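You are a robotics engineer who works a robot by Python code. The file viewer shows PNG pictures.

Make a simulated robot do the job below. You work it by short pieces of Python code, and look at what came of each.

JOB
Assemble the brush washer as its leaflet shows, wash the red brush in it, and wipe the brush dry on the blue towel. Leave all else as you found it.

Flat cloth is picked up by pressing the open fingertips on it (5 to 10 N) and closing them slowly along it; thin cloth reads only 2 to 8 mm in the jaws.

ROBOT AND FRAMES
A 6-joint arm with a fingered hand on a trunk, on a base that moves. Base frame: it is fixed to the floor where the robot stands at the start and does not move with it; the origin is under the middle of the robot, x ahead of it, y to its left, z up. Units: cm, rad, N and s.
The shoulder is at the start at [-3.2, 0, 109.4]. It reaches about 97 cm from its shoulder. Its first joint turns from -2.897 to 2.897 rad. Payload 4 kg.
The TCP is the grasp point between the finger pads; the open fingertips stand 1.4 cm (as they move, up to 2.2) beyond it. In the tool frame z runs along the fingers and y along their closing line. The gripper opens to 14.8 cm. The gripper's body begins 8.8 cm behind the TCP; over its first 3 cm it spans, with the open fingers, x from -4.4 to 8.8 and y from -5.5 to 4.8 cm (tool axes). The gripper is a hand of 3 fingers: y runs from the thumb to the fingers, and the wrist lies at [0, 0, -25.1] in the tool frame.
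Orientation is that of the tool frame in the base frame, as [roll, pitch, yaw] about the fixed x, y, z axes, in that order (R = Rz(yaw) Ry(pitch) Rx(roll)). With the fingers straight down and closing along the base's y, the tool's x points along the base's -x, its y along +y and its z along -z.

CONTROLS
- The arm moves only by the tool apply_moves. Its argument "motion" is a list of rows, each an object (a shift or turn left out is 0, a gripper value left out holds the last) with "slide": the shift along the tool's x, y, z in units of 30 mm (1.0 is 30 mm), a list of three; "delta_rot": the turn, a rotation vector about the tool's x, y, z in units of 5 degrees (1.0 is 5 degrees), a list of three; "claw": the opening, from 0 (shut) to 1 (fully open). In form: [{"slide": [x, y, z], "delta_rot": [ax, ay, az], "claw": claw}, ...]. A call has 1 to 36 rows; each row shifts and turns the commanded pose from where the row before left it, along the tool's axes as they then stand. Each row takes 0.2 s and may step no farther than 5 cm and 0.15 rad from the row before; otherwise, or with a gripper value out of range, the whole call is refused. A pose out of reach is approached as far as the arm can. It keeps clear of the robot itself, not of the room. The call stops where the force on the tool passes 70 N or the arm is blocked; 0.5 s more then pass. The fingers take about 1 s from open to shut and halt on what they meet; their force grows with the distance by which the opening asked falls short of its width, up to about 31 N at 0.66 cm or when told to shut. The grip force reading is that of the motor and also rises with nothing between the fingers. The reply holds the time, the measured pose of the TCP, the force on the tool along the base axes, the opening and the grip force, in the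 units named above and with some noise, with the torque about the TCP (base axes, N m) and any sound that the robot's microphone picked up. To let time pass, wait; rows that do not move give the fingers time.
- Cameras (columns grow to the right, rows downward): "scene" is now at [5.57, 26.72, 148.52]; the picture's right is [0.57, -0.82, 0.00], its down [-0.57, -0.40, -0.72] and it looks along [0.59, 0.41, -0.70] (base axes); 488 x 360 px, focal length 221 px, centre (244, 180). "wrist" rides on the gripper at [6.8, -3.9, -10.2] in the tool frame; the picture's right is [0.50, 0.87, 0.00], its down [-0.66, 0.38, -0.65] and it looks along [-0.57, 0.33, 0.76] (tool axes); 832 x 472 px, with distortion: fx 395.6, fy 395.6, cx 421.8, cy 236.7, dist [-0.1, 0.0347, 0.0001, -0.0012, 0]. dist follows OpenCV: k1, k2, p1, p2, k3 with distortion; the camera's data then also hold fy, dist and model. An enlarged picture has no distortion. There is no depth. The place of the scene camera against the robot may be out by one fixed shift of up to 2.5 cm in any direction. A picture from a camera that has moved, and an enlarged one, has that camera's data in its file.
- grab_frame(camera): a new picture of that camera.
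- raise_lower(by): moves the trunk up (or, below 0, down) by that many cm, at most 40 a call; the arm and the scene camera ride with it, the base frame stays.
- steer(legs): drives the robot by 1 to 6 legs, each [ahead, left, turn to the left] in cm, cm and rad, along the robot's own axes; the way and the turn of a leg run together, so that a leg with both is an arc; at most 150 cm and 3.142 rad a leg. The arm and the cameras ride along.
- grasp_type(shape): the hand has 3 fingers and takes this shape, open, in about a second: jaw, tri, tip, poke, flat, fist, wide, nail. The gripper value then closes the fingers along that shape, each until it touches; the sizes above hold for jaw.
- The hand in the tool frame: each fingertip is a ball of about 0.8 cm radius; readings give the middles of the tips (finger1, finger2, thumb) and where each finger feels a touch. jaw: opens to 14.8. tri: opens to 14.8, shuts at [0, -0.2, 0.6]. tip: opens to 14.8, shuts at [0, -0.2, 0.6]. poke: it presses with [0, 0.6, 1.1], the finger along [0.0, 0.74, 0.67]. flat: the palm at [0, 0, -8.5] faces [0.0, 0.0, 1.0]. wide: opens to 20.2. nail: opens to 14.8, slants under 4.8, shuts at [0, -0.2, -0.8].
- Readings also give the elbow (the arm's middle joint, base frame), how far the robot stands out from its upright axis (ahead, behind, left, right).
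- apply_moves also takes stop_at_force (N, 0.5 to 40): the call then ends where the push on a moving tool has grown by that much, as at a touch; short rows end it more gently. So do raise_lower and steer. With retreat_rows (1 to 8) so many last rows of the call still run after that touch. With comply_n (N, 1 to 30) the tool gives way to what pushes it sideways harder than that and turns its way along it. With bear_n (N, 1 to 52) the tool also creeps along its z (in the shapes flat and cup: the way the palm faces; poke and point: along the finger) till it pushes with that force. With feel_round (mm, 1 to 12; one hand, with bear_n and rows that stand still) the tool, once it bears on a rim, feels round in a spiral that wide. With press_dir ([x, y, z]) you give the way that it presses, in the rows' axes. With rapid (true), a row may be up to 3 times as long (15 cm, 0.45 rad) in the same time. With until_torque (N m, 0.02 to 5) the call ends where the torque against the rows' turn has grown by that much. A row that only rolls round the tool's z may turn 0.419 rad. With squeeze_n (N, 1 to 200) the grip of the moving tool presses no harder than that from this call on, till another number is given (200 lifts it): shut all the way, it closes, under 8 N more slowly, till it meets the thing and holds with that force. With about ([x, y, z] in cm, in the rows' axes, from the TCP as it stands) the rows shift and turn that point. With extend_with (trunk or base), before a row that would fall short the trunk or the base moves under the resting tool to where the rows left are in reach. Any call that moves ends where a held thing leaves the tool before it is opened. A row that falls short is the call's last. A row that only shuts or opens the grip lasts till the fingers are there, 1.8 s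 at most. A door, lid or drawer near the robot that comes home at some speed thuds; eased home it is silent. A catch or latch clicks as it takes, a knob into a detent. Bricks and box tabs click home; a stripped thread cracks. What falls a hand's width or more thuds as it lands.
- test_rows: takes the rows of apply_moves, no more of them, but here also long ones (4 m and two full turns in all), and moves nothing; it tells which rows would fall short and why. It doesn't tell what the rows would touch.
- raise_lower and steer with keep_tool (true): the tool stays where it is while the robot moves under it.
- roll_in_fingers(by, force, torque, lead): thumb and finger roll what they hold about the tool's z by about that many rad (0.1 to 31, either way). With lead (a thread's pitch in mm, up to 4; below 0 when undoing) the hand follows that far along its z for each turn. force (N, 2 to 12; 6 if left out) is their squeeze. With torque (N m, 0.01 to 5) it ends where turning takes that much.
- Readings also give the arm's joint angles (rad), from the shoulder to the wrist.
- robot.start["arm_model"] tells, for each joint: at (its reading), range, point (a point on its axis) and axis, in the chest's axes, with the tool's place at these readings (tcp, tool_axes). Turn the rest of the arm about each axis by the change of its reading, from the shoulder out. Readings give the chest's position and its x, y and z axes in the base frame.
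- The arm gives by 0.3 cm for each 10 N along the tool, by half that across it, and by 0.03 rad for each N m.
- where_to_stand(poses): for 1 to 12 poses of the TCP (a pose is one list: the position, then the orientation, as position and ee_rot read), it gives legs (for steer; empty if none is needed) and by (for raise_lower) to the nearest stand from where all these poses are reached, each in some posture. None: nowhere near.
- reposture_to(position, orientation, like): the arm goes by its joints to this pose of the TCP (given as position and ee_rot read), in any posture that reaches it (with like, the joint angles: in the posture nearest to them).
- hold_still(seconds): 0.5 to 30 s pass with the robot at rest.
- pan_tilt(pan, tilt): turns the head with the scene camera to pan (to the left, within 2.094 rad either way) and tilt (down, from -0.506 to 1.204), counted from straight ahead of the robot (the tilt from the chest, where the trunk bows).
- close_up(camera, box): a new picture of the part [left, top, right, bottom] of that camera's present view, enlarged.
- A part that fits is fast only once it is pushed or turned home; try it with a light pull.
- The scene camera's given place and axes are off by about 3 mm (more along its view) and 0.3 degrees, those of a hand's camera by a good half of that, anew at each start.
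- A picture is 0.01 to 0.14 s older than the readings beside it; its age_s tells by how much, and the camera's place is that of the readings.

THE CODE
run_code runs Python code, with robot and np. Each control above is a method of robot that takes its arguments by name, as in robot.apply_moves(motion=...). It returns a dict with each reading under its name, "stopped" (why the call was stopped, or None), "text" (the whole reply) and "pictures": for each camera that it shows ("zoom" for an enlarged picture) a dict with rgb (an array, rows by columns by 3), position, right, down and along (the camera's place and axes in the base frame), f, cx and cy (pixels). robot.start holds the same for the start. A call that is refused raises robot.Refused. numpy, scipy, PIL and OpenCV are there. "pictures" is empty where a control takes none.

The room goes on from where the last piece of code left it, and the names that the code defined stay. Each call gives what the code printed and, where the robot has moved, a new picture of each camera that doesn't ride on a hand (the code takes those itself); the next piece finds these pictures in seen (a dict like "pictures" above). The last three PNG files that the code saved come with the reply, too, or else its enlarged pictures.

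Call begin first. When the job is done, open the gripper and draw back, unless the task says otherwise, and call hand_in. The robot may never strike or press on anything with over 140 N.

Request:
begin()

```text
The code runs in /workdir/runs/start0.
time_s: 0.0
position: [3.36, 34.47, 104.15]
ee_rot: [3.141, 0.0, -3.141]
contact_force: [0.5, -0.6, 0.0]
torque: [0.0, 0.0, 0.0]
finger_gap: 14.79
grip_force: 0.0
shape: jaw
fingertips: [[7.12, 4.13, 0.66], [-7.11, 4.12, 0.64], [0.02, -8.22, 0.53]]
joint angles: [-1.475, 0.009, 0.0, 2.178, -0.194, 0.948, 0.017]
elbow: [3.22, 4.11, 146.39]
trunk travel left (down, up): [-24.6, 7.1]
robot x, y, heading: [-0.11, 0.07, 0.002]
stands out: [26.0, 29.5, 39.6, 26.0]
chest position: [-6.07, 0.07, 109.86]
chest axes: [[0.9876, 0.0, -0.1569], [0.0, 1.0, 0.0], [0.1569, 0.0, 0.9876]]
head pan, tilt: [0.611, 0.771]
at 0 s; pictures: scene
```

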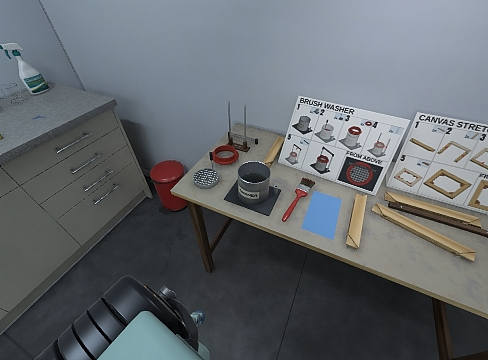

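```python
print(robot.start.keys())
print(robot.start['arm_model'])
from PIL import Image
def sv(p,name):
    Image.fromarray(np.asarray(p['rgb']).astype('uint8')).save(name)
r=robot.close_up(camera='scene',box=[275,90,415,200]); print(r['text']); sv(r['pictures']['zoom'],'a.png')
r=robot.close_up(camera='scene',box=[180,95,300,220]); sv(r['pictures']['zoom'],'b.png')
r=robot.close_up(camera='scene',box=[260,160,380,250]); sv(r['pictures']['zoom'],'c.png')
print({k:v for k,v in r['pictures']['zoom'].items() if k!='rgb'}, r['pictures']['zoom']['rgb'].shape)
```

```text
dict_keys(['stopped', 'text', 'time_s', 'position', 'ee_rot', 'contact_force', 'torque', 'finger_gap', 'grip_force', 'shape', 'fingertips', 'joint angles', 'elbow', 'trunk travel left (down, up)', 'robot x, y, heading', 'stands out', 'chest position', 'chest axes', 'head pan, tilt', 'pictures', 'arm_model'])
{'at': [-1.4755, 0.00925, 0.0, 2.17765, -0.19373, 0.94859, 0.01745], 'range': [[-2.86234, 2.86234], [-1.46608, 2.05949], [0.0, 0.0], [0.03491, 2.56563], [-2.86234, 2.86234], [-2.00713, 2.00713], [-3.00197, 3.00197]], 'point': [[3.0, 0.0, -16.75], [3.0, 0.0, 0.0], [3.01, 0.1, 11.23], [3.39, 4.13, 37.4], [4.46, 15.3, 34.12], [6.29, 34.4, 20.54], [7.39, 34.4, 13.62]], 'axis': [[0.0, 0.0, -1.0], [-0.9955, 0.0952, 0.0], [0.0, 0.0, 0.0], [-0.9955, 0.0952, 0.0], [0.0777, 0.8124, -0.5778], [-0.9874, -0.0173, -0.1571], [0.1571, 0.0, -0.9876]], 'slides': [False, False, False, False, False, False, False], 'tcp': [10.23, 34.4, -4.22], 'tool_axes': [[-0.9876, 0.0001, -0.1571], [0.0001, 1.0, 0.0], [0.1571, 0.0, -0.9876]]}
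3.27 times; it has an f, cx and cy of its own
{'position': array([  5.57,  26.72, 148.52]), 'right': array([ 0.5739, -0.8189,  0.    ]), 'down': array([-0.5713, -0.4004, -0.7164]), 'along': array([ 0.5867,  0.4112, -0.6977]), 'f': 885.6, 'cx': -60.0, 'cy': 80.0, 'age_s': 0.045} (360, 488, 3)
at 0 s; pictures: a.png, b.png, c.png
```

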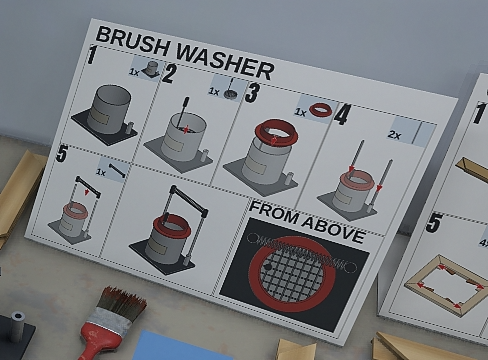

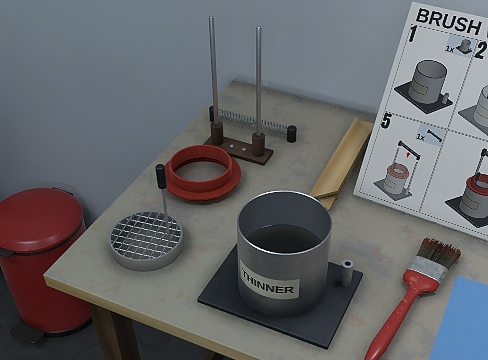

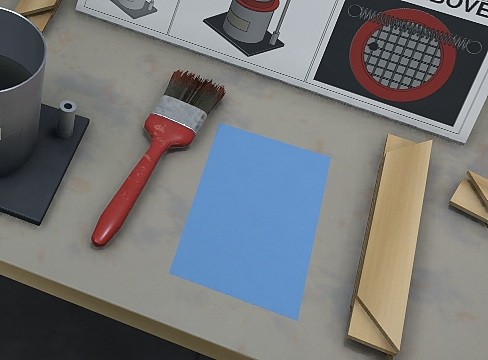

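```python
def zoom(box,name,cam='scene',scale=2):
    r=robot.close_up(camera=cam,box=box); p=r['pictures']['zoom']
    im=Image.fromarray(np.asarray(p['rgb']).astype('uint8'))
    if scale!=1: im=im.resize((im.width*scale,im.height*scale),Image.LANCZOS)
    im.save(name); return p
zoom([282,95,352,147],'a.png');zoom([338,105,408,160],'b.png');zoom([278,130,390,200],'c.png')
```

```text
at 0 s; pictures: a.png, b.png, c.png
```

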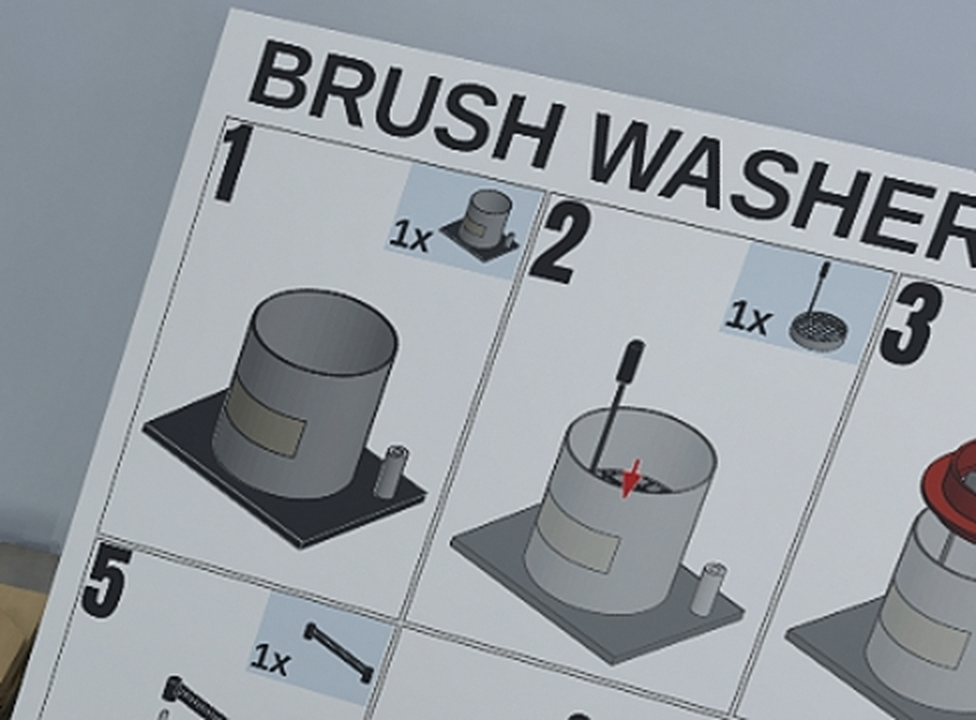

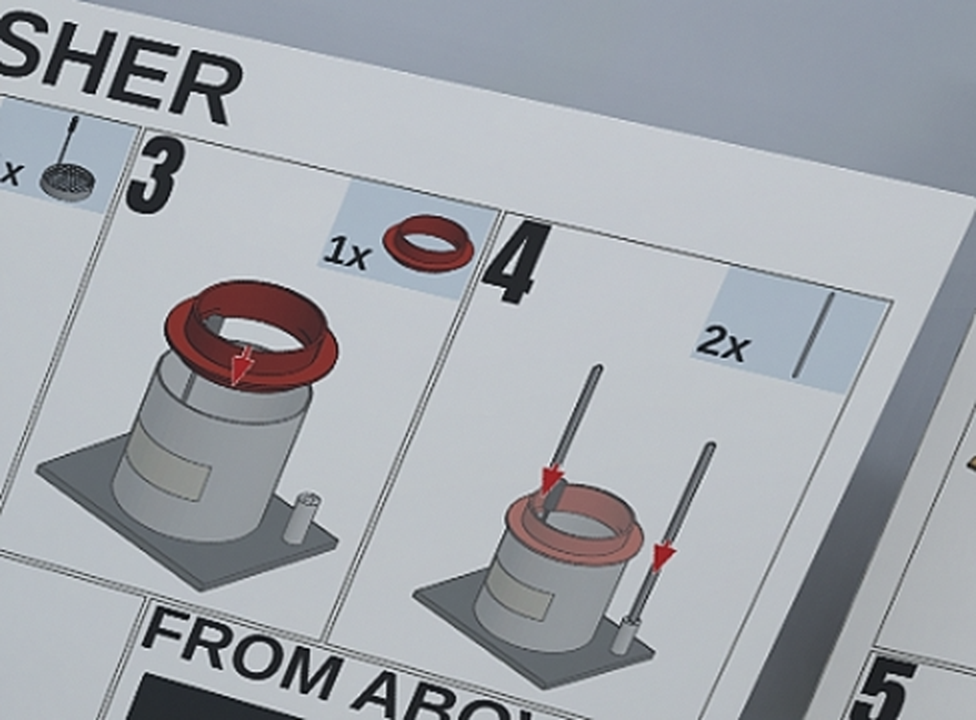

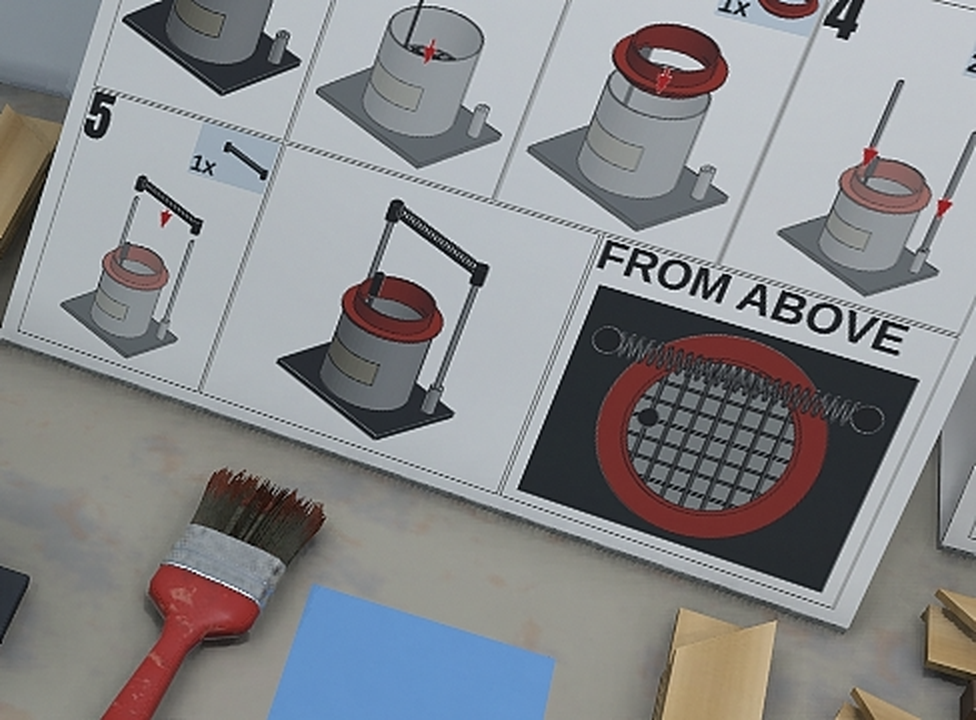

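```python
import cv2
from scipy.spatial.transform import Rotation as Rot
np.set_printoptions(precision=3,suppress=True,linewidth=150)
P0=robot.start['pictures']['scene']
def ray(p,u,v):
    if 'dist' in p and p['dist'] is not None:
        K=np.array([[p['f'],0,p['cx']],[0,p.get('fy',p['f']),p['cy']],[0,0,1]])
        x,y=cv2.undistortPointsIter(np.array([[[u,v]]],float),K,np.array(p['dist'],float),None,None,(3,50,1e-9))[0,0]
    else:
        x,y=(u-p['cx'])/p['f'],(v-p['cy'])/p['f']
    d=np.array(p['along'])+x*np.array(p['right'])+y*np.array(p['down'])
    return np.array(p['position'],float),d/np.linalg.norm(d)
def onz(p,u,v,z):
    o,d=ray(p,u,v); return o+d*(z-o[2])/d[2]
def proj(p,X):
    X=np.atleast_2d(X)-np.array(p['position'])
    c=np.stack([X@np.array(p['right']),X@np.array(p['down']),X@np.array(p['along'])],1)
    K=np.array([[p['f'],0,p['cx']],[0,p.get('fy',p['f']),p['cy']],[0,0,1]])
    d=np.array(p['dist'],float) if 'dist' in p and p['dist'] is not None else np.zeros(5)
    return cv2.projectPoints(c.astype(float),np.zeros(3),np.zeros(3),K,d)[0][:,0]
def tri(obs):
    A=np.zeros((3,3));b=np.zeros(3);L=[]
    for p,u,v in obs:
        o,d=ray(p,u,v);M=np.eye(3)-np.outer(d,d);A+=M;b+=M@o;L.append((o,M))
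    X=np.linalg.solve(A,b)
    return X,np.array([np.linalg.norm(M@(X-o)) for o,M in L])
for uv in [(171,191),(488,315),(209,272),(254,200),(238,123)]: print(uv,onz(P0,*uv,75),onz(P0,*uv,0))
ims=[]
for pan,tilt in [(1.5,0.8),(-0.4,0.8),(0.3,1.2),(-1.6,0.8)]:
    robot.pan_tilt(pan=pan,tilt=tilt); ims.append(robot.grab_frame(camera='scene')['pictures']['scene']['rgb'])
Image.fromarray(np.vstack([np.hstack(ims[:2]),np.hstack(ims[2:])]).astype('uint8')).save('a.png')
w=robot.grab_frame(camera='wrist')['pictures']['wrist'];sv(w,'b.png');print({k:v for k,v in w.items() if k!='rgb'})
r=robot.pan_tilt(pan=0.611,tilt=0.771);print(r['text'])
```

```text
(171, 191) [42.575 93.023 75.   ] [ 80.325 160.661   0.   ]
(488, 315) [ 62.002 -20.938  75.   ] [119.569 -69.555   0.   ]
(209, 272) [24.669 54.364 75.   ] [44.152 82.565  0.   ]
(254, 200) [59.669 59.318 75.   ] [114.857  92.571   0.   ]
(238, 123) [108.45  103.565  75.   ] [213.401 181.958   0.   ]
{'position': array([ -3.51,  30.31, 114.38]), 'right': array([-0.499,  0.867,  0.   ]), 'down': array([0.655, 0.377, 0.655]), 'along': array([ 0.568,  0.327, -0.755]), 'f': 395.6, 'cx': 421.8, 'cy': 236.7, 'fy': 395.6, 'dist': array([-0.1  ,  0.035,  0.   , -0.001,  0.   ]), 'model': 'radial', 'age_s': 0.041}
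time_s: 10.5
position: [3.36, 34.47, 104.15]
ee_rot: [3.141, 0.0, -3.141]
contact_force: [0.3, 0.7, 0.2]
torque: [-0.03, 0.03, -0.01]
finger_gap: 14.79
grip_force: 0.1
shape: jaw
fingertips: [[7.12, 4.13, 0.66], [-7.11, 4.12, 0.64], [0.02, -8.22, 0.53]]
joint angles: [-1.475, 0.009, 0.0, 2.178, -0.194, 0.948, 0.017]
elbow: [3.22, 4.11, 146.39]
trunk travel left (down, up): [-24.6, 7.1]
robot x, y, heading: [-0.11, 0.07, 0.002]
stands out: [26.0, 29.5, 39.6, 26.0]
chest position: [-6.07, 0.07, 109.86]
chest axes: [[0.9876, 0.0, -0.1569], [0.0, 1.0, 0.0], [0.1569, 0.0, 0.9876]]
head pan, tilt: [0.613, 0.77]
at 11 s; pictures: scene, a.png, b.png
```

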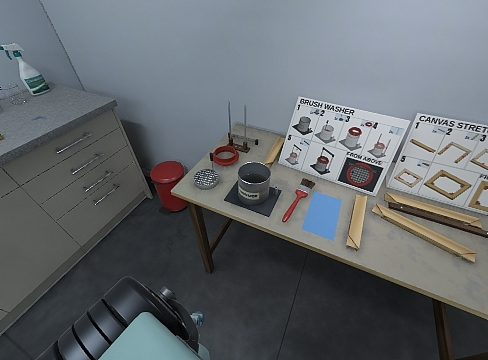

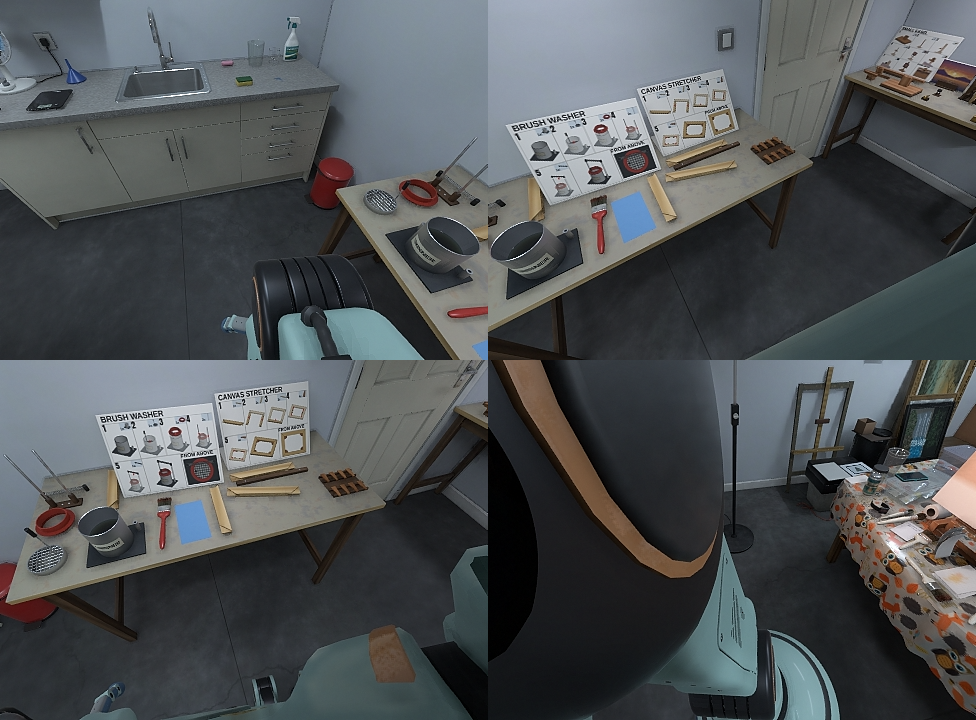

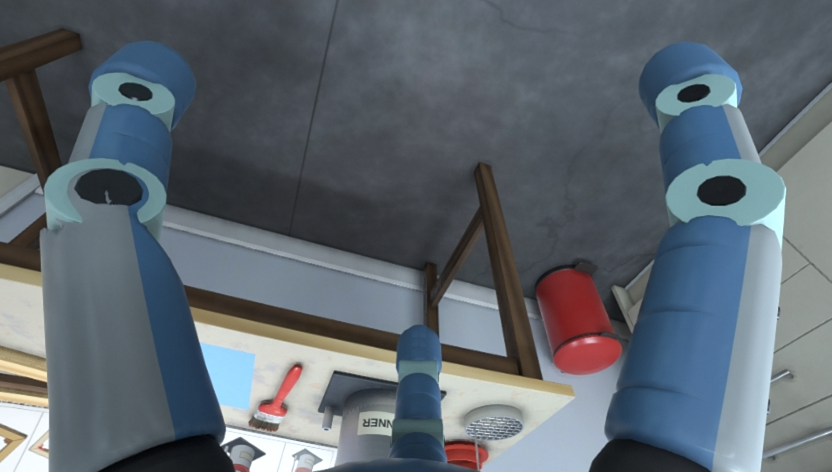

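```python
print(tri([(P0,171,191),(w,576,397)]))
print(tri([(P0,283.5,221),(w,299,364)]))
print(tri([(P0,209,272),(w,483,164)]))
print(tri([(P0,301.5,229),(w,253,352)]))
print(tri([(P0,223.5,199),(w,446,394)]))
print(tri([(P0,269,216),(w,334,372)]))
```

```text
(array([39.054, 86.161, 82.311]), array([0.291, 0.291]))
(array([51.871, 41.3  , 82.589]), array([0.57, 0.57]))
(array([44.142, 81.724,  0.768]), array([0.566, 0.566]))
(array([52.404, 34.479, 82.589]), array([0.698, 0.698]))
(array([47.483, 65.034, 83.133]), array([0.663, 0.663]))
(array([50.57 , 46.555, 82.974]), array([0.569, 0.569]))
at 11 s; pictures: none, as the robot has not moved
```

```python
for n,uv in dict(corner=(171,191),e2=(488,315),sieve=(206,181),ring=(225,159),rods=(238,147),pot=(254,200),brush=(297,200),towel=(323,214)).items(): print(n,onz(P0,*uv,82.3))
r=robot.steer(legs=[[8,47,0],[0,0,0.169]]);print(r['text'])
r=robot.pan_tilt(pan=-0.25,tilt=0.8)
p=robot.grab_frame(camera='scene')['pictures']['scene'];print({k:v for k,v in p.items() if k!='rgb'})
```

```text
corner [38.901 86.44  82.3  ]
e2 [ 56.398 -16.206  82.3  ]
sieve [51.448 78.675 82.3  ]
ring [67.783 81.342 82.3  ]
rods [79.117 81.975 82.3  ]
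pot [54.297 56.081 82.3  ]
brush [63.978 42.267 82.3  ]
towel [63.266 31.435 82.3  ]
time_s: 16.0
position: [5.99, 81.79, 104.11]
ee_rot: [-3.141, -0.001, -2.979]
contact_force: [0.0, -0.1, 0.1]
torque: [0.01, 0.0, 0.01]
finger_gap: 14.79
grip_force: 0.1
shape: jaw
fingertips: [[7.12, 4.13, 0.66], [-7.11, 4.12, 0.64], [0.02, -8.22, 0.53]]
joint angles: [-1.477, 0.009, 0.0, 2.178, -0.194, 0.949, 0.017]
elbow: [10.48, 51.71, 146.44]
trunk travel left (down, up): [-24.6, 7.1]
robot x, y, heading: [8.22, 47.23, 0.158]
stands out: [26.0, 29.4, 39.7, 26.0]
chest position: [2.26, 46.24, 110.02]
chest axes: [[0.9745, 0.1601, -0.157], [-0.1621, 0.9868, -0.0002], [0.1549, 0.0257, 0.9876]]
head pan, tilt: [0.613, 0.77]
{'position': array([ 12.03,  66.63, 148.26]), 'right': array([-0.087, -0.996,  0.   ]), 'down': array([-0.714,  0.062, -0.698]), 'along': array([ 0.695, -0.061, -0.717]), 'f': 221.4, 'cx': 244.0, 'cy': 180.0, 'age_s': 0.042}
at 18 s; pictures: scene
```

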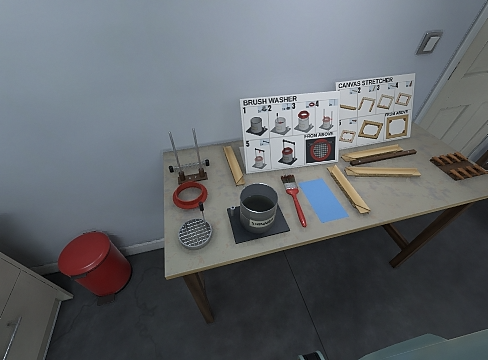

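```python
P1=p
Z1a=zoom([155,120,245,215],'a.png');Z1b=zoom([170,175,300,260],'b.png');Z1c=zoom([240,90,345,175],'c.png')
```

```text
at 18 s; pictures: a.png, b.png, c.png
```

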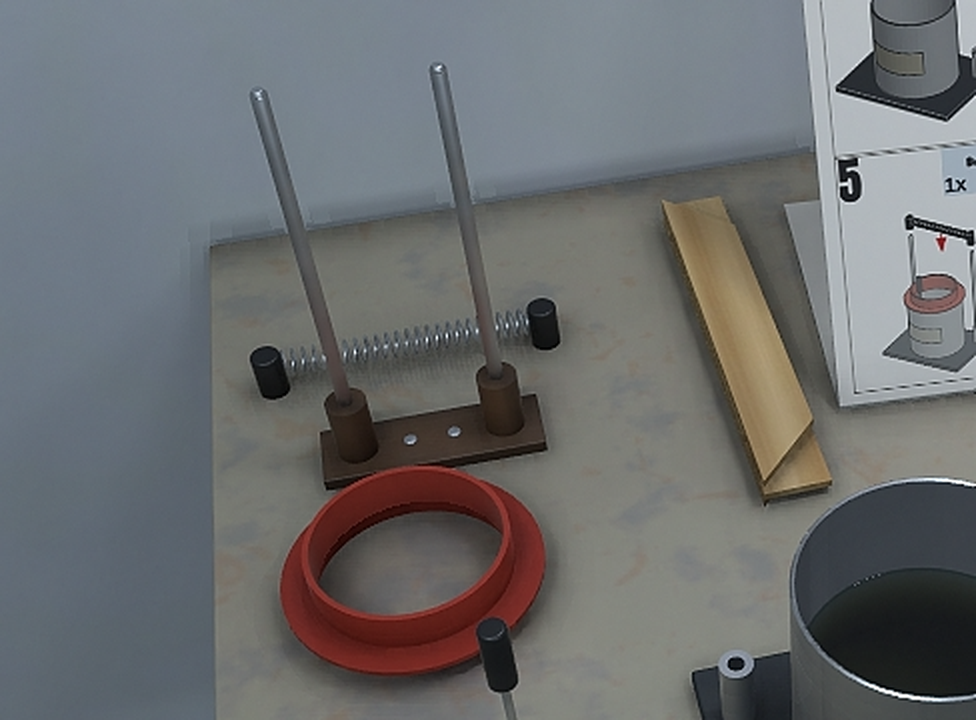

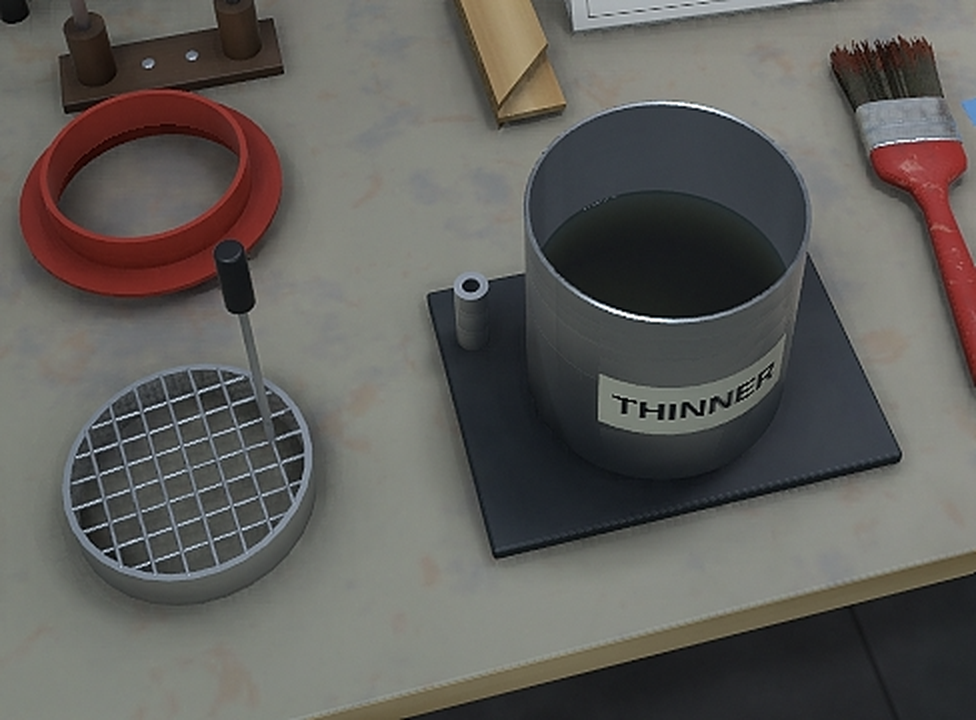

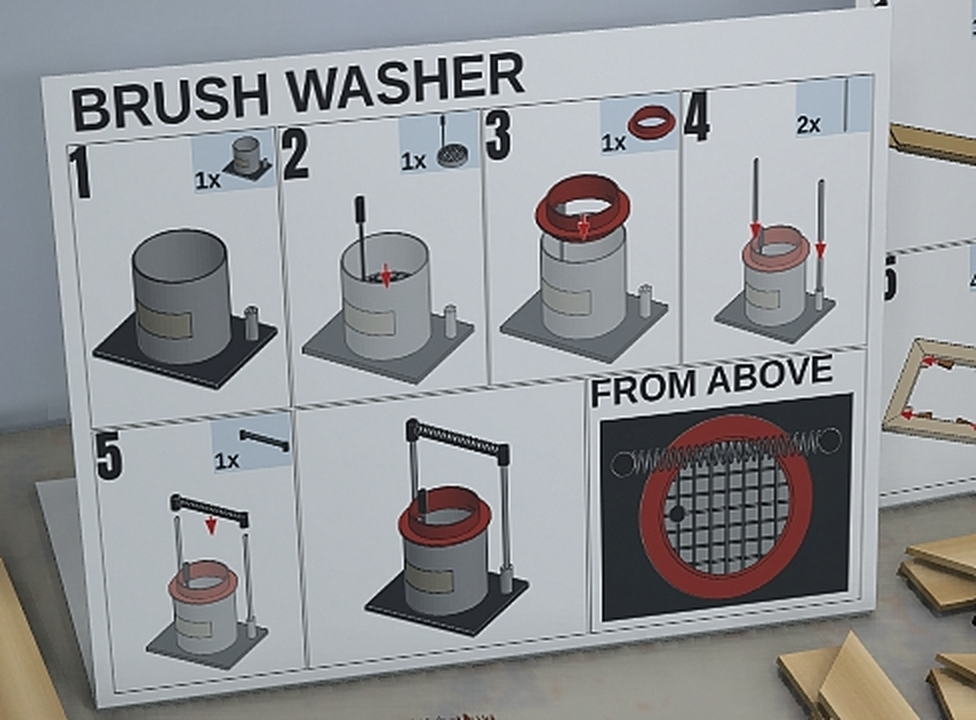

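```python
TH=0.165
def Rof(r): return Rot.from_euler('xyz',r['ee_rot']).as_matrix()
def Rdown(yaw): return Rot.from_euler('xyz',[np.pi,0,yaw]).as_matrix()
def eul(R): return list(map(float,Rot.from_matrix(R).as_euler('xyz')))
S={'r':None}
def state():
    r=robot.grab_frame(camera='wrist')
    if 'position' not in r: r=robot.hold_still(seconds=0.5)
    S['r']=r; return r
def brief(r):
    ks=['stopped','position','ee_rot','contact_force','torque','finger_gap','grip_force','joint angles']
    print(' | '.join(f"{k}={r.get(k)}" for k in ks))
    for l in r['text'].split('\n'):
        if not any(l.startswith(k) for k in ['time_s','position','ee_rot','contact_force','torque','finger_gap','grip_force','shape','fingertips','joint angles','elbow','trunk travel','robot x','stands out','chest','head pan']): print('   >',l)
def mkrows(p0,R0,p1,R1,step=3.0,astep=0.1,claw=None,n=None):
    p0=np.array(p0,float);p1=np.array(p1,float)
    rv=Rot.from_matrix(R0.T@R1).as_rotvec()
    if n is None: n=max(1,int(np.ceil(np.linalg.norm(p1-p0)/step)),int(np.ceil(np.linalg.norm(rv)/astep)))
    rows=[];R=R0.copy();dR=Rot.from_rotvec(rv/n).as_matrix()
    for i in range(n):
        row={'slide':list(map(float,R.T@(p1-p0)/n/3.0)),'delta_rot':list(map(float,rv/n/np.radians(5)))}
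        if claw is not None: row['claw']=claw
        rows.append(row);R=R@dR
    return rows
def goto(p1,R1=None,step=3.0,astep=0.1,claw=None,show=True,**kw):
    r=state();R0=Rof(r)
    if R1 is None: R1=R0
    rows=mkrows(r['position'],R0,p1,R1,step,astep,claw)
    while rows:
        r=robot.apply_moves(motion=rows[:36],**kw);rows=rows[36:]
        if r['stopped']: break
    S['r']=r
    if show: brief(r)
    return r
def test(p1,R1):
    r=state();t=robot.test_rows(motion=mkrows(r['position'],Rof(r),p1,R1,step=10,astep=0.3));print(t['text'])
def wr(name=None):
    w=robot.grab_frame(camera='wrist')['pictures']['wrist']
    if name: sv(w,name)
    return w
r=robot.grab_frame(camera='wrist');print(r.keys())
r=state();brief(r)
test([42,52,112],Rdown(np.pi+TH))
```

```text
dict_keys(['stopped', 'text', 'taken', 'pictures'])
stopped=None | position=[5.98, 81.76, 104.12] | ee_rot=[-3.141, -0.001, -2.979] | contact_force=[0.3, 0.3, 0.2] | torque=[-0.02, 0.01, 0.0] | finger_gap=14.79 | grip_force=0.0 | joint angles=[-1.475, 0.009, 0.0, 2.178, -0.194, 0.948, 0.017]
   > mean force: [-0.39, -0.06, -0.34]
every row is in reach
fingertips at the last pose, as now bent (base frame): [[34.3, 54.8, 111.4], [48.3, 57.1, 111.4], [43.3, 43.8, 111.4]]
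at 19 s; pictures: scene
```

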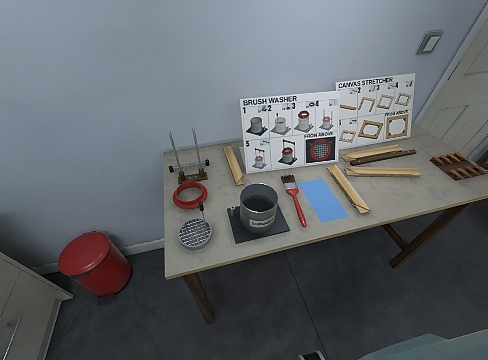

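```python
def state():
    r=robot.hold_still(seconds=0.5);S['r']=r;return r
RD=Rdown(np.pi+TH)
goto([20,78,112],RD)
goto([46,55,112],RD)
W1=wr('a.png')
```

```text
stopped=None | position=[19.91, 77.83, 112.01] | ee_rot=[3.14, -0.003, -2.977] | contact_force=[-0.5, -0.2, -0.1] | torque=[0.03, 0.0, -0.02] | finger_gap=14.79 | grip_force=0.1 | joint angles=[-1.08, -0.154, 0.0, 2.042, -0.147, 1.183, -0.44]
   > joints allow a turn about the tool's z of: [3.316, -2.443]
stopped=None | position=[46.22, 55.06, 112.0] | ee_rot=[3.14, -0.003, -2.977] | contact_force=[-0.3, 0.2, 0.0] | torque=[-0.01, 0.01, 0.0] | finger_gap=14.79 | grip_force=0.1 | joint angles=[-0.044, -0.035, 0.0, 1.819, -0.005, 1.203, -1.527]
   > joints allow a turn about the tool's z of: [4.538, -1.396]
at 25 s; pictures: scene, a.png
```

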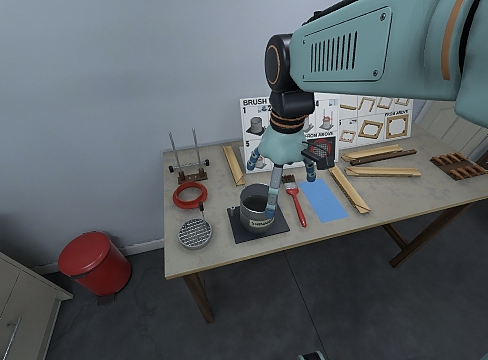

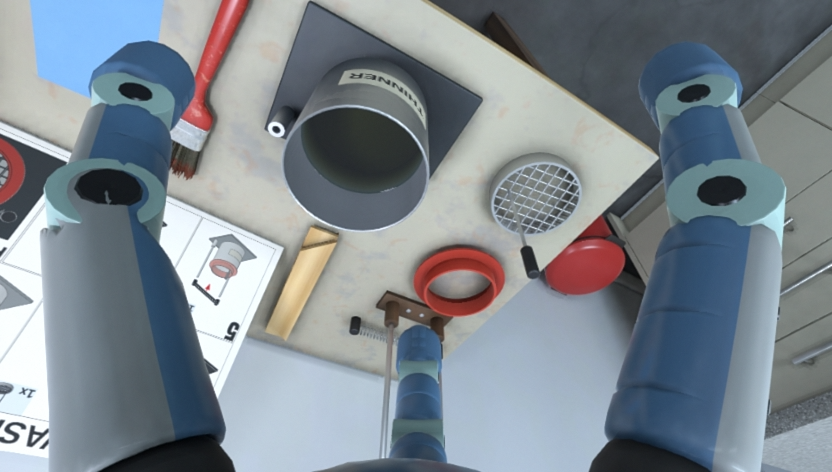

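```python
def wz(box,name=None,scale=1):
    p=robot.close_up(camera='wrist',box=box)['pictures']['zoom']
    if name:
        im=Image.fromarray(np.asarray(p['rgb']).astype('uint8'))
        if scale!=1: im=im.resize((int(im.width*scale),int(im.height*scale)),Image.LANCZOS)
        im.save(name)
    return p
def wz_at(w,X,half,name=None,scale=1):
    u,v=proj(w,X)[0]; hw=half;hh=half*472/832
    l=min(max(u-hw,0),832-2*hw);t=min(max(v-hh,0),472-2*hh)
    return wz([int(l),int(t),int(l+2*hw),int(t+2*hh)],name,scale)
W1p=wz([230,0,630,240],'a.png')
print({k:v for k,v in W1p.items() if k!='rgb'},W1p['rgb'].shape)
goto([52,72,114],Rdown(np.pi+TH-1.75),show=False);W2=wr('b.png')
goto([60,62,116],Rdown(np.pi+TH+0.1));W3=wr('c.png')
```

```text
{'position': array([ 40.01,  50.06, 122.26]), 'right': array([-0.633,  0.774,  0.004]), 'down': array([0.588, 0.476, 0.654]), 'along': array([ 0.504,  0.417, -0.756]), 'f': 737.9, 'cx': 397.9, 'cy': 467.1, 'age_s': 0.025} (474, 832, 3)
stopped=None | position=[60.16, 61.94, 116.07] | ee_rot=[3.141, -0.002, -2.878] | contact_force=[-0.1, 0.8, -0.1] | torque=[-0.01, 0.0, 0.03] | finger_gap=14.79 | grip_force=0.1 | joint angles=[-0.119, 0.377, 0.0, 1.107, -0.017, 1.501, -1.553]
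   > joints allow a turn about the tool's z of: [4.538, -1.396]
at 34 s; pictures: scene, a.png, b.png, c.png
```

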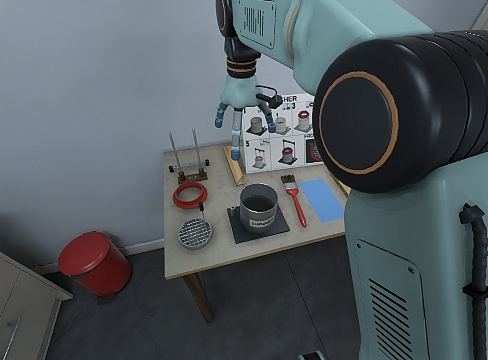

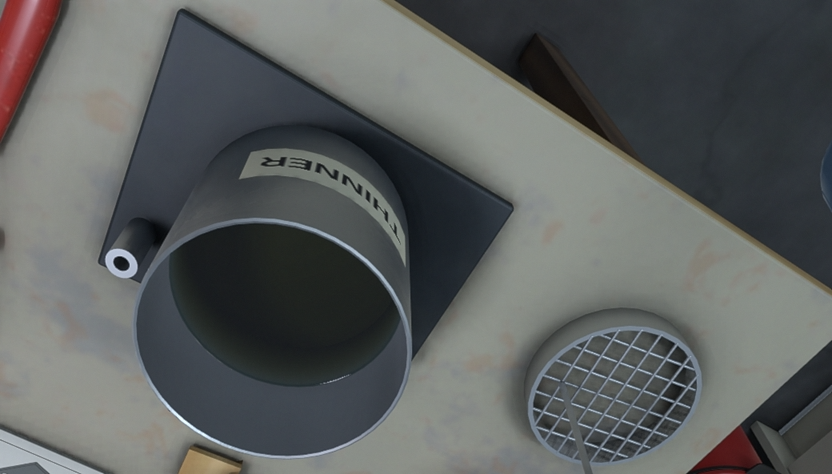

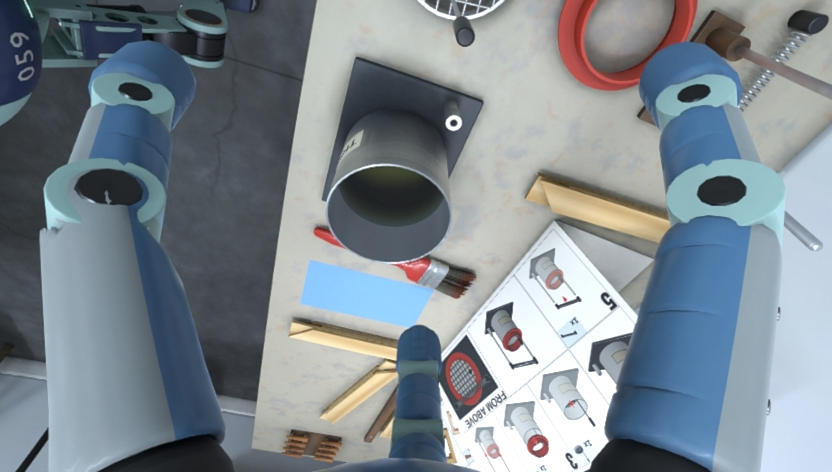

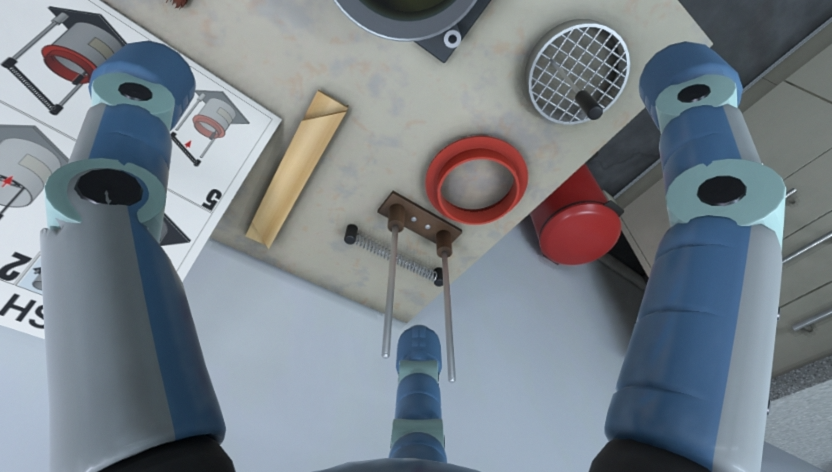

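```python
print('sockL',tri([(W2,453.5,122.5),(W3,452.5,39)]))
print('knob',tri([(W1,533,274),(W2,465,38),(W3,594,112)]))
print('plateFL',tri([(W1,482,98),(W2,356,57)]))
print('plateRL',tri([(W2,483,101),(W3,445,62)]))
print('rodR top',tri([(W2,817,246),(W3,385.5,355)]))
print('brush end', tri([(W2,314,231),(w,299,364)]))
W3a=wz([300,110,600,400],'a.png');W3b=wz([420,0,680,147],'b.png')
print(W3a['rgb'].shape)
```

```text
sockL (array([59.277, 65.339, 86.592]), array([0.028, 0.028]))
knob (array([53.631, 74.53 , 97.378]), array([0.046, 0.052, 0.015]))
plateFL (array([48.011, 64.996, 82.036]), array([0.036, 0.036]))
plateRL (array([62.016, 67.531, 82.267]), array([0.006, 0.006]))
rodR top (array([ 80.284,  77.295, 105.499]), array([0.029, 0.029]))
brush end (array([52.052, 40.763, 82.424]), array([0.001, 0.001]))
(474, 832, 3)
at 34 s; pictures: a.png, b.png
```

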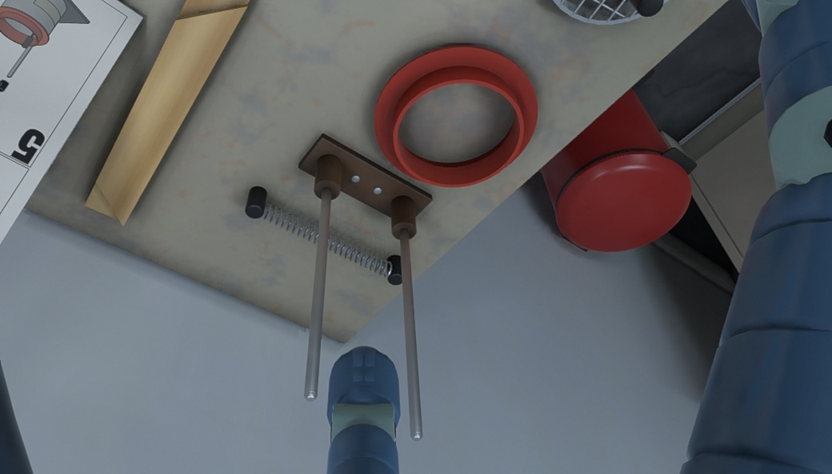

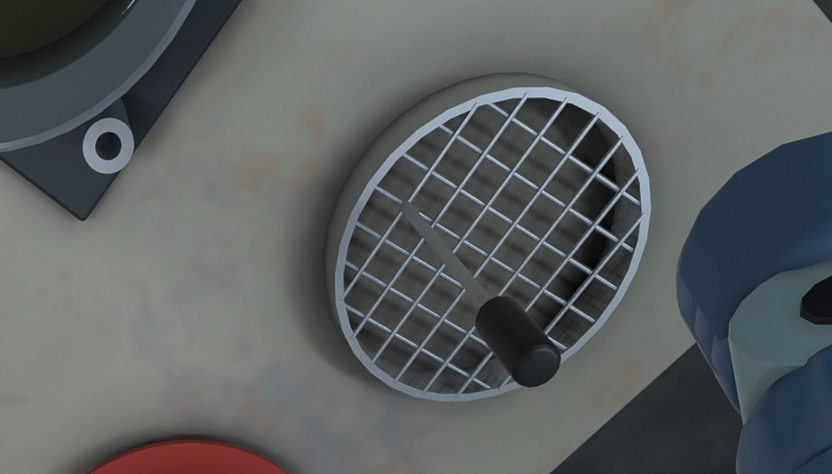

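```python
from scipy.optimize import least_squares
from scipy.ndimage import map_coordinates, gaussian_filter
def fitcirc(obs,x0,fixz=None,fixr=None):
    def unpack(x):
        return x[0],x[1],(fixz if fixz is not None else x[2]),(fixr if fixr is not None else x[3])
    def res(x):
        cx,cy,z,r=unpack(x);o=[]
        for p,pts in obs:
            for u,v in pts:
                X=onz(p,u,v,z);o.append(np.hypot(X[0]-cx,X[1]-cy)-r)
        return o
    s=least_squares(res,x0,loss='soft_l1',f_scale=0.05);return np.array(unpack(s.x)),np.std(res(s.x))
def circ(c,n=72):
    a=np.linspace(0,2*np.pi,n,endpoint=False);return np.stack([c[0]+c[3]*np.cos(a),c[1]+c[3]*np.sin(a),np.full(n,c[2])],1)
def overlay(p,sets,name,scale=1,crop=None):
    im=np.ascontiguousarray(np.asarray(p['rgb']).astype('uint8'))
    im=cv2.resize(im,None,fx=scale,fy=scale,interpolation=cv2.INTER_CUBIC)
    cols=[(0,255,0),(255,255,0),(0,255,255),(255,0,255),(255,128,0)]
    for i,X in enumerate(sets):
        for u,v in proj(p,np.array(X,float)):
            if abs(u)<5000 and abs(v)<5000: cv2.circle(im,(int(round((u+.5)*scale-.5)),int(round((v+.5)*scale-.5))),1,cols[i%5],-1)
    if crop: im=im[crop[1]*scale:crop[3]*scale,crop[0]*scale:crop[2]*scale]
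    Image.fromarray(im).save(name)
pot,e=fitcirc([(W1p,[(135,330),(255,217),(412,350),(283,458),(180,429),(386,275),(165,251),(370,428)]),(W2,[(327,212),(390,164),(452,213),(390,263)])],[54,56,94,6]);print('pot',pot,e)
sie,e=fitcirc([(W1p,[(527,415),(632,326),(702,380),(585,463),(560,352),(680,430)]),(W3b,[(335,285),(535,86),(650,205),(450,402),(400,152),(590,335)])],[51,78,84,5]);print('sieve',sie,e)
overlay(W1p,[circ(pot),circ(sie)],'a.png')
overlay(W3b,[circ(pot,200),circ(sie)],'b.png')
goto([70,72,116],Rdown(np.pi+TH-1.0));W4=wr('c.png')
```

```text
pot [56.718 56.903 94.596  6.005] 0.15137571651120107
sieve [52.452 78.215 84.109  5.378] 0.07833552722290064
stopped=None | position=[66.45, 68.58, 115.97] | ee_rot=[3.14, 0.002, 2.681] | contact_force=[0.5, -0.3, -0.1] | torque=[0.01, 0.01, 0.0] | finger_gap=14.79 | grip_force=0.1 | joint angles=[-0.197, 0.874, 0.0, 0.187, -0.033, 1.923, -0.763]
   > out of reach, approached as far as the arm can: row 8 (row 8: the arm is stretched; short by 1.0 cm and 0.07 rad)
   > joints allow a turn about the tool's z of: [3.665, -2.094]
at 36 s; pictures: scene, a.png, b.png, c.png
```

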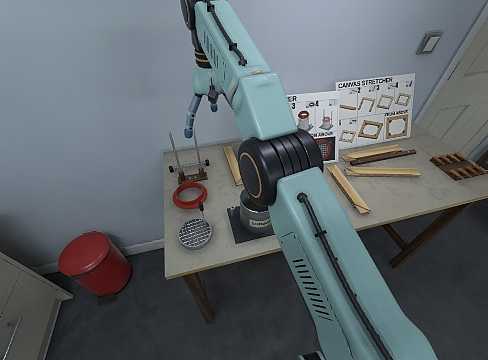

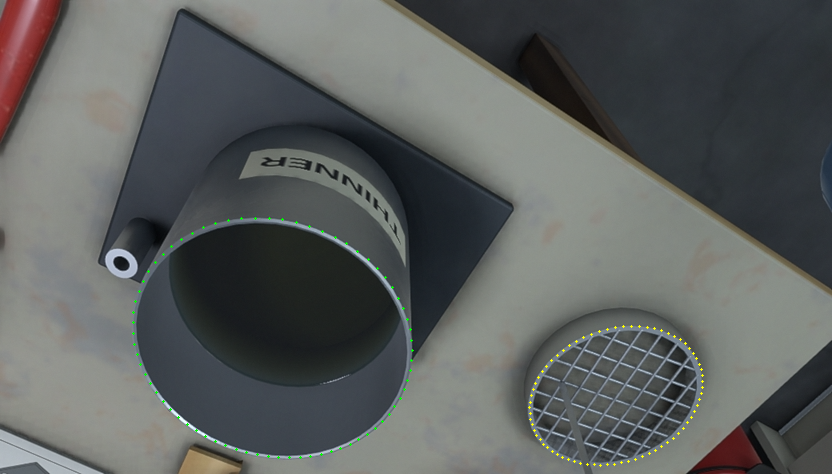

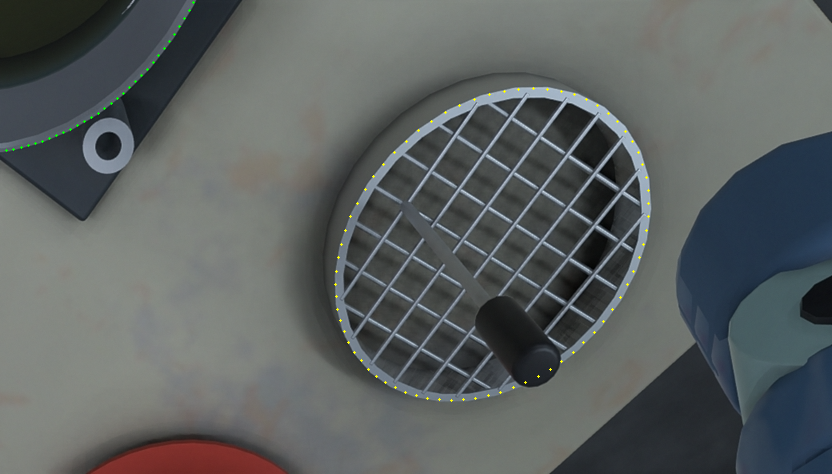

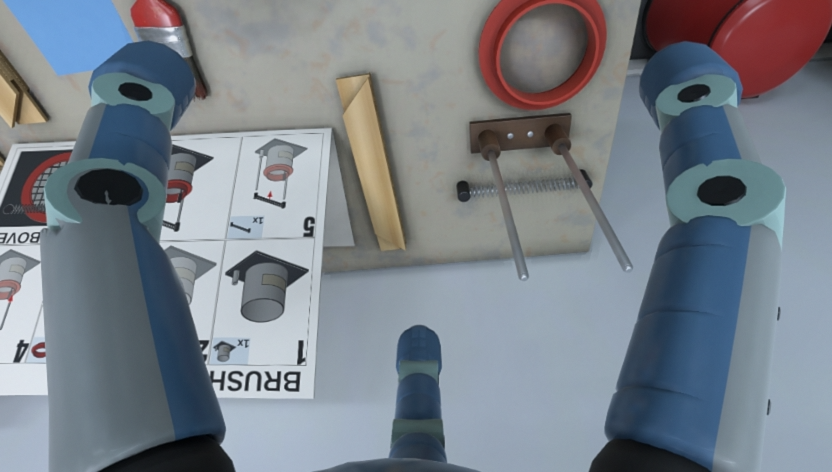

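```python
W4a=wz([420,100,680,290],'a.png');W4b=wz([430,0,650,125],'b.png')
print(robot.where_to_stand(poses=[[80.3,77.3,110]+eul(RD),[79,85,110]+eul(RD),[62,50,112]+eul(RD),[59,65,112]+eul(RD),[87,82,84]+eul(RD)])['text'])
goto([45,55,110],RD,show=False)
Rb=Rdown(np.pi+TH+2.6)
goto([45,55,110],Rb)
Wb=wr('c.png')
```

```text
legs: [[30.0, 0.0, 0.0]]
by: -10.0
stopped=None | position=[45.07, 55.16, 109.88] | ee_rot=[3.138, -0.016, -1.469] | contact_force=[0.3, -0.4, 0.9] | torque=[0.0, 0.02, 0.0] | finger_gap=14.79 | grip_force=0.1 | joint angles=[-0.065, -0.042, 0.0, 1.895, -0.028, 1.136, -3.007]
   > out of reach, approached as far as the arm can: row 17 (row 17: joint 6 at its end (1 is at the shoulder); short by 0.1 cm and 0.087 rad)
   > joints allow a turn about the tool's z of: [5.934, 0.0]
at 44 s; pictures: scene, a.png, b.png, c.png
```

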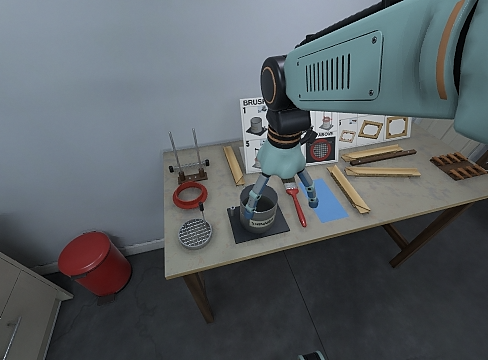

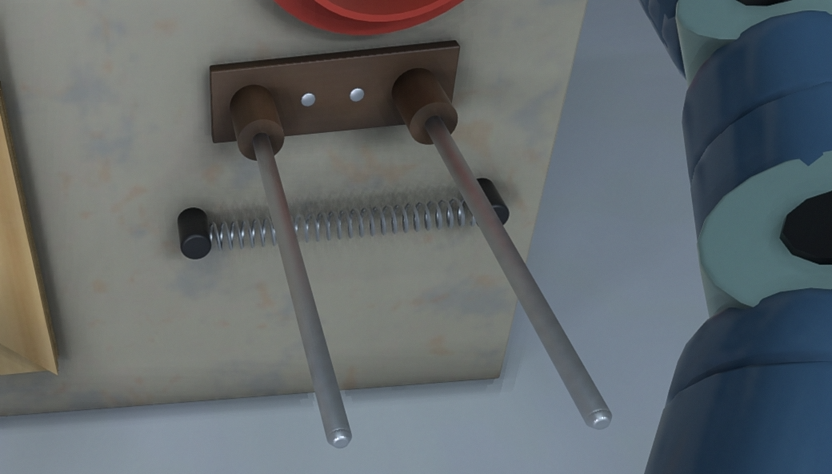

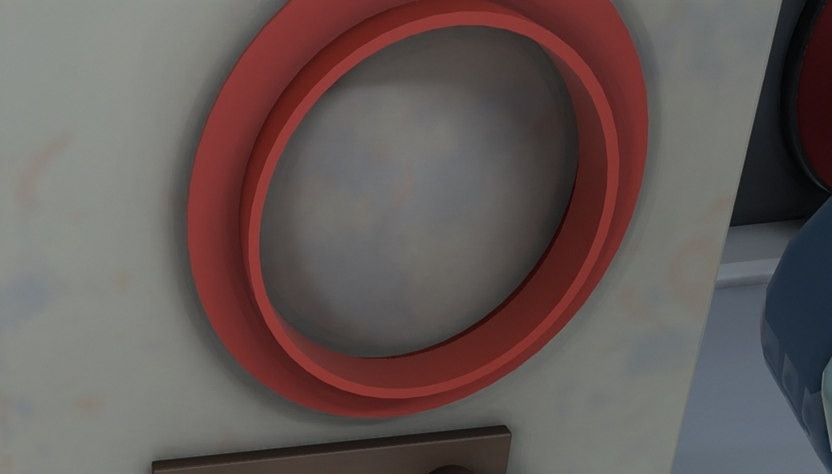

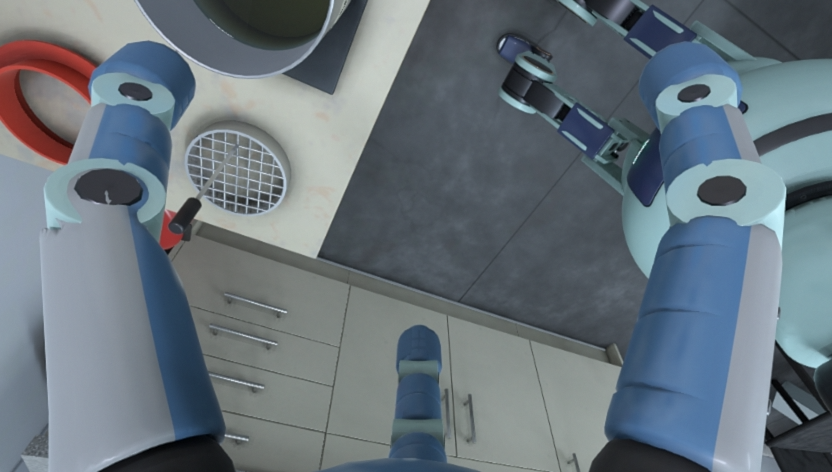

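```python
goto([45,55,110],Rdown(np.pi+TH-0.8),show=False)
goto([45,55,110],Rdown(np.pi+TH-2.4),show=False);W5=wr('a.png')
goto([48,57,110],Rdown(np.pi+TH-3.66));W6=wr('b.png')
r=robot.pan_tilt(pan=-1.0,tilt=1.2);sv(robot.grab_frame(camera='scene')['pictures']['scene'],'c.png');print(r['text'])
r=robot.pan_tilt(pan=-0.25,tilt=0.8)
```

```text
stopped=None | position=[47.98, 57.0, 110.08] | ee_rot=[-3.139, -0.003, -0.356] | contact_force=[-0.5, -0.1, -0.4] | torque=[0.0, 0.03, -0.01] | finger_gap=14.79 | grip_force=0.1 | joint angles=[-0.08, 0.033, 0.0, 1.792, -0.012, 1.157, 2.173]
   > joints allow a turn about the tool's z of: [0.698, -5.061]
time_s: 58.4
position: [47.96, 56.99, 110.08]
ee_rot: [-3.139, -0.003, -0.355]
contact_force: [-0.2, 0.6, -0.1]
torque: [0.04, -0.03, -0.01]
finger_gap: 14.79
grip_force: 0.0
shape: jaw
fingertips: [[7.12, 4.13, 0.66], [-7.11, 4.12, 0.64], [0.02, -8.22, 0.53]]
joint angles: [-0.08, 0.031, 0.0, 1.792, -0.012, 1.157, 2.171]
elbow: [15.76, 49.1, 145.26]
trunk travel left (down, up): [-24.6, 7.1]
robot x, y, heading: [8.21, 47.22, 0.158]
stands out: [51.6, 29.4, 32.3, 26.0]
chest position: [2.25, 46.21, 110.04]
chest axes: [[0.9746, 0.1603, -0.1567], [-0.1623, 0.9867, 0.0], [0.1547, 0.0254, 0.9876]]
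head pan, tilt: [-1.0, 1.201]
at 60 s; pictures: scene, a.png, b.png, c.png
```

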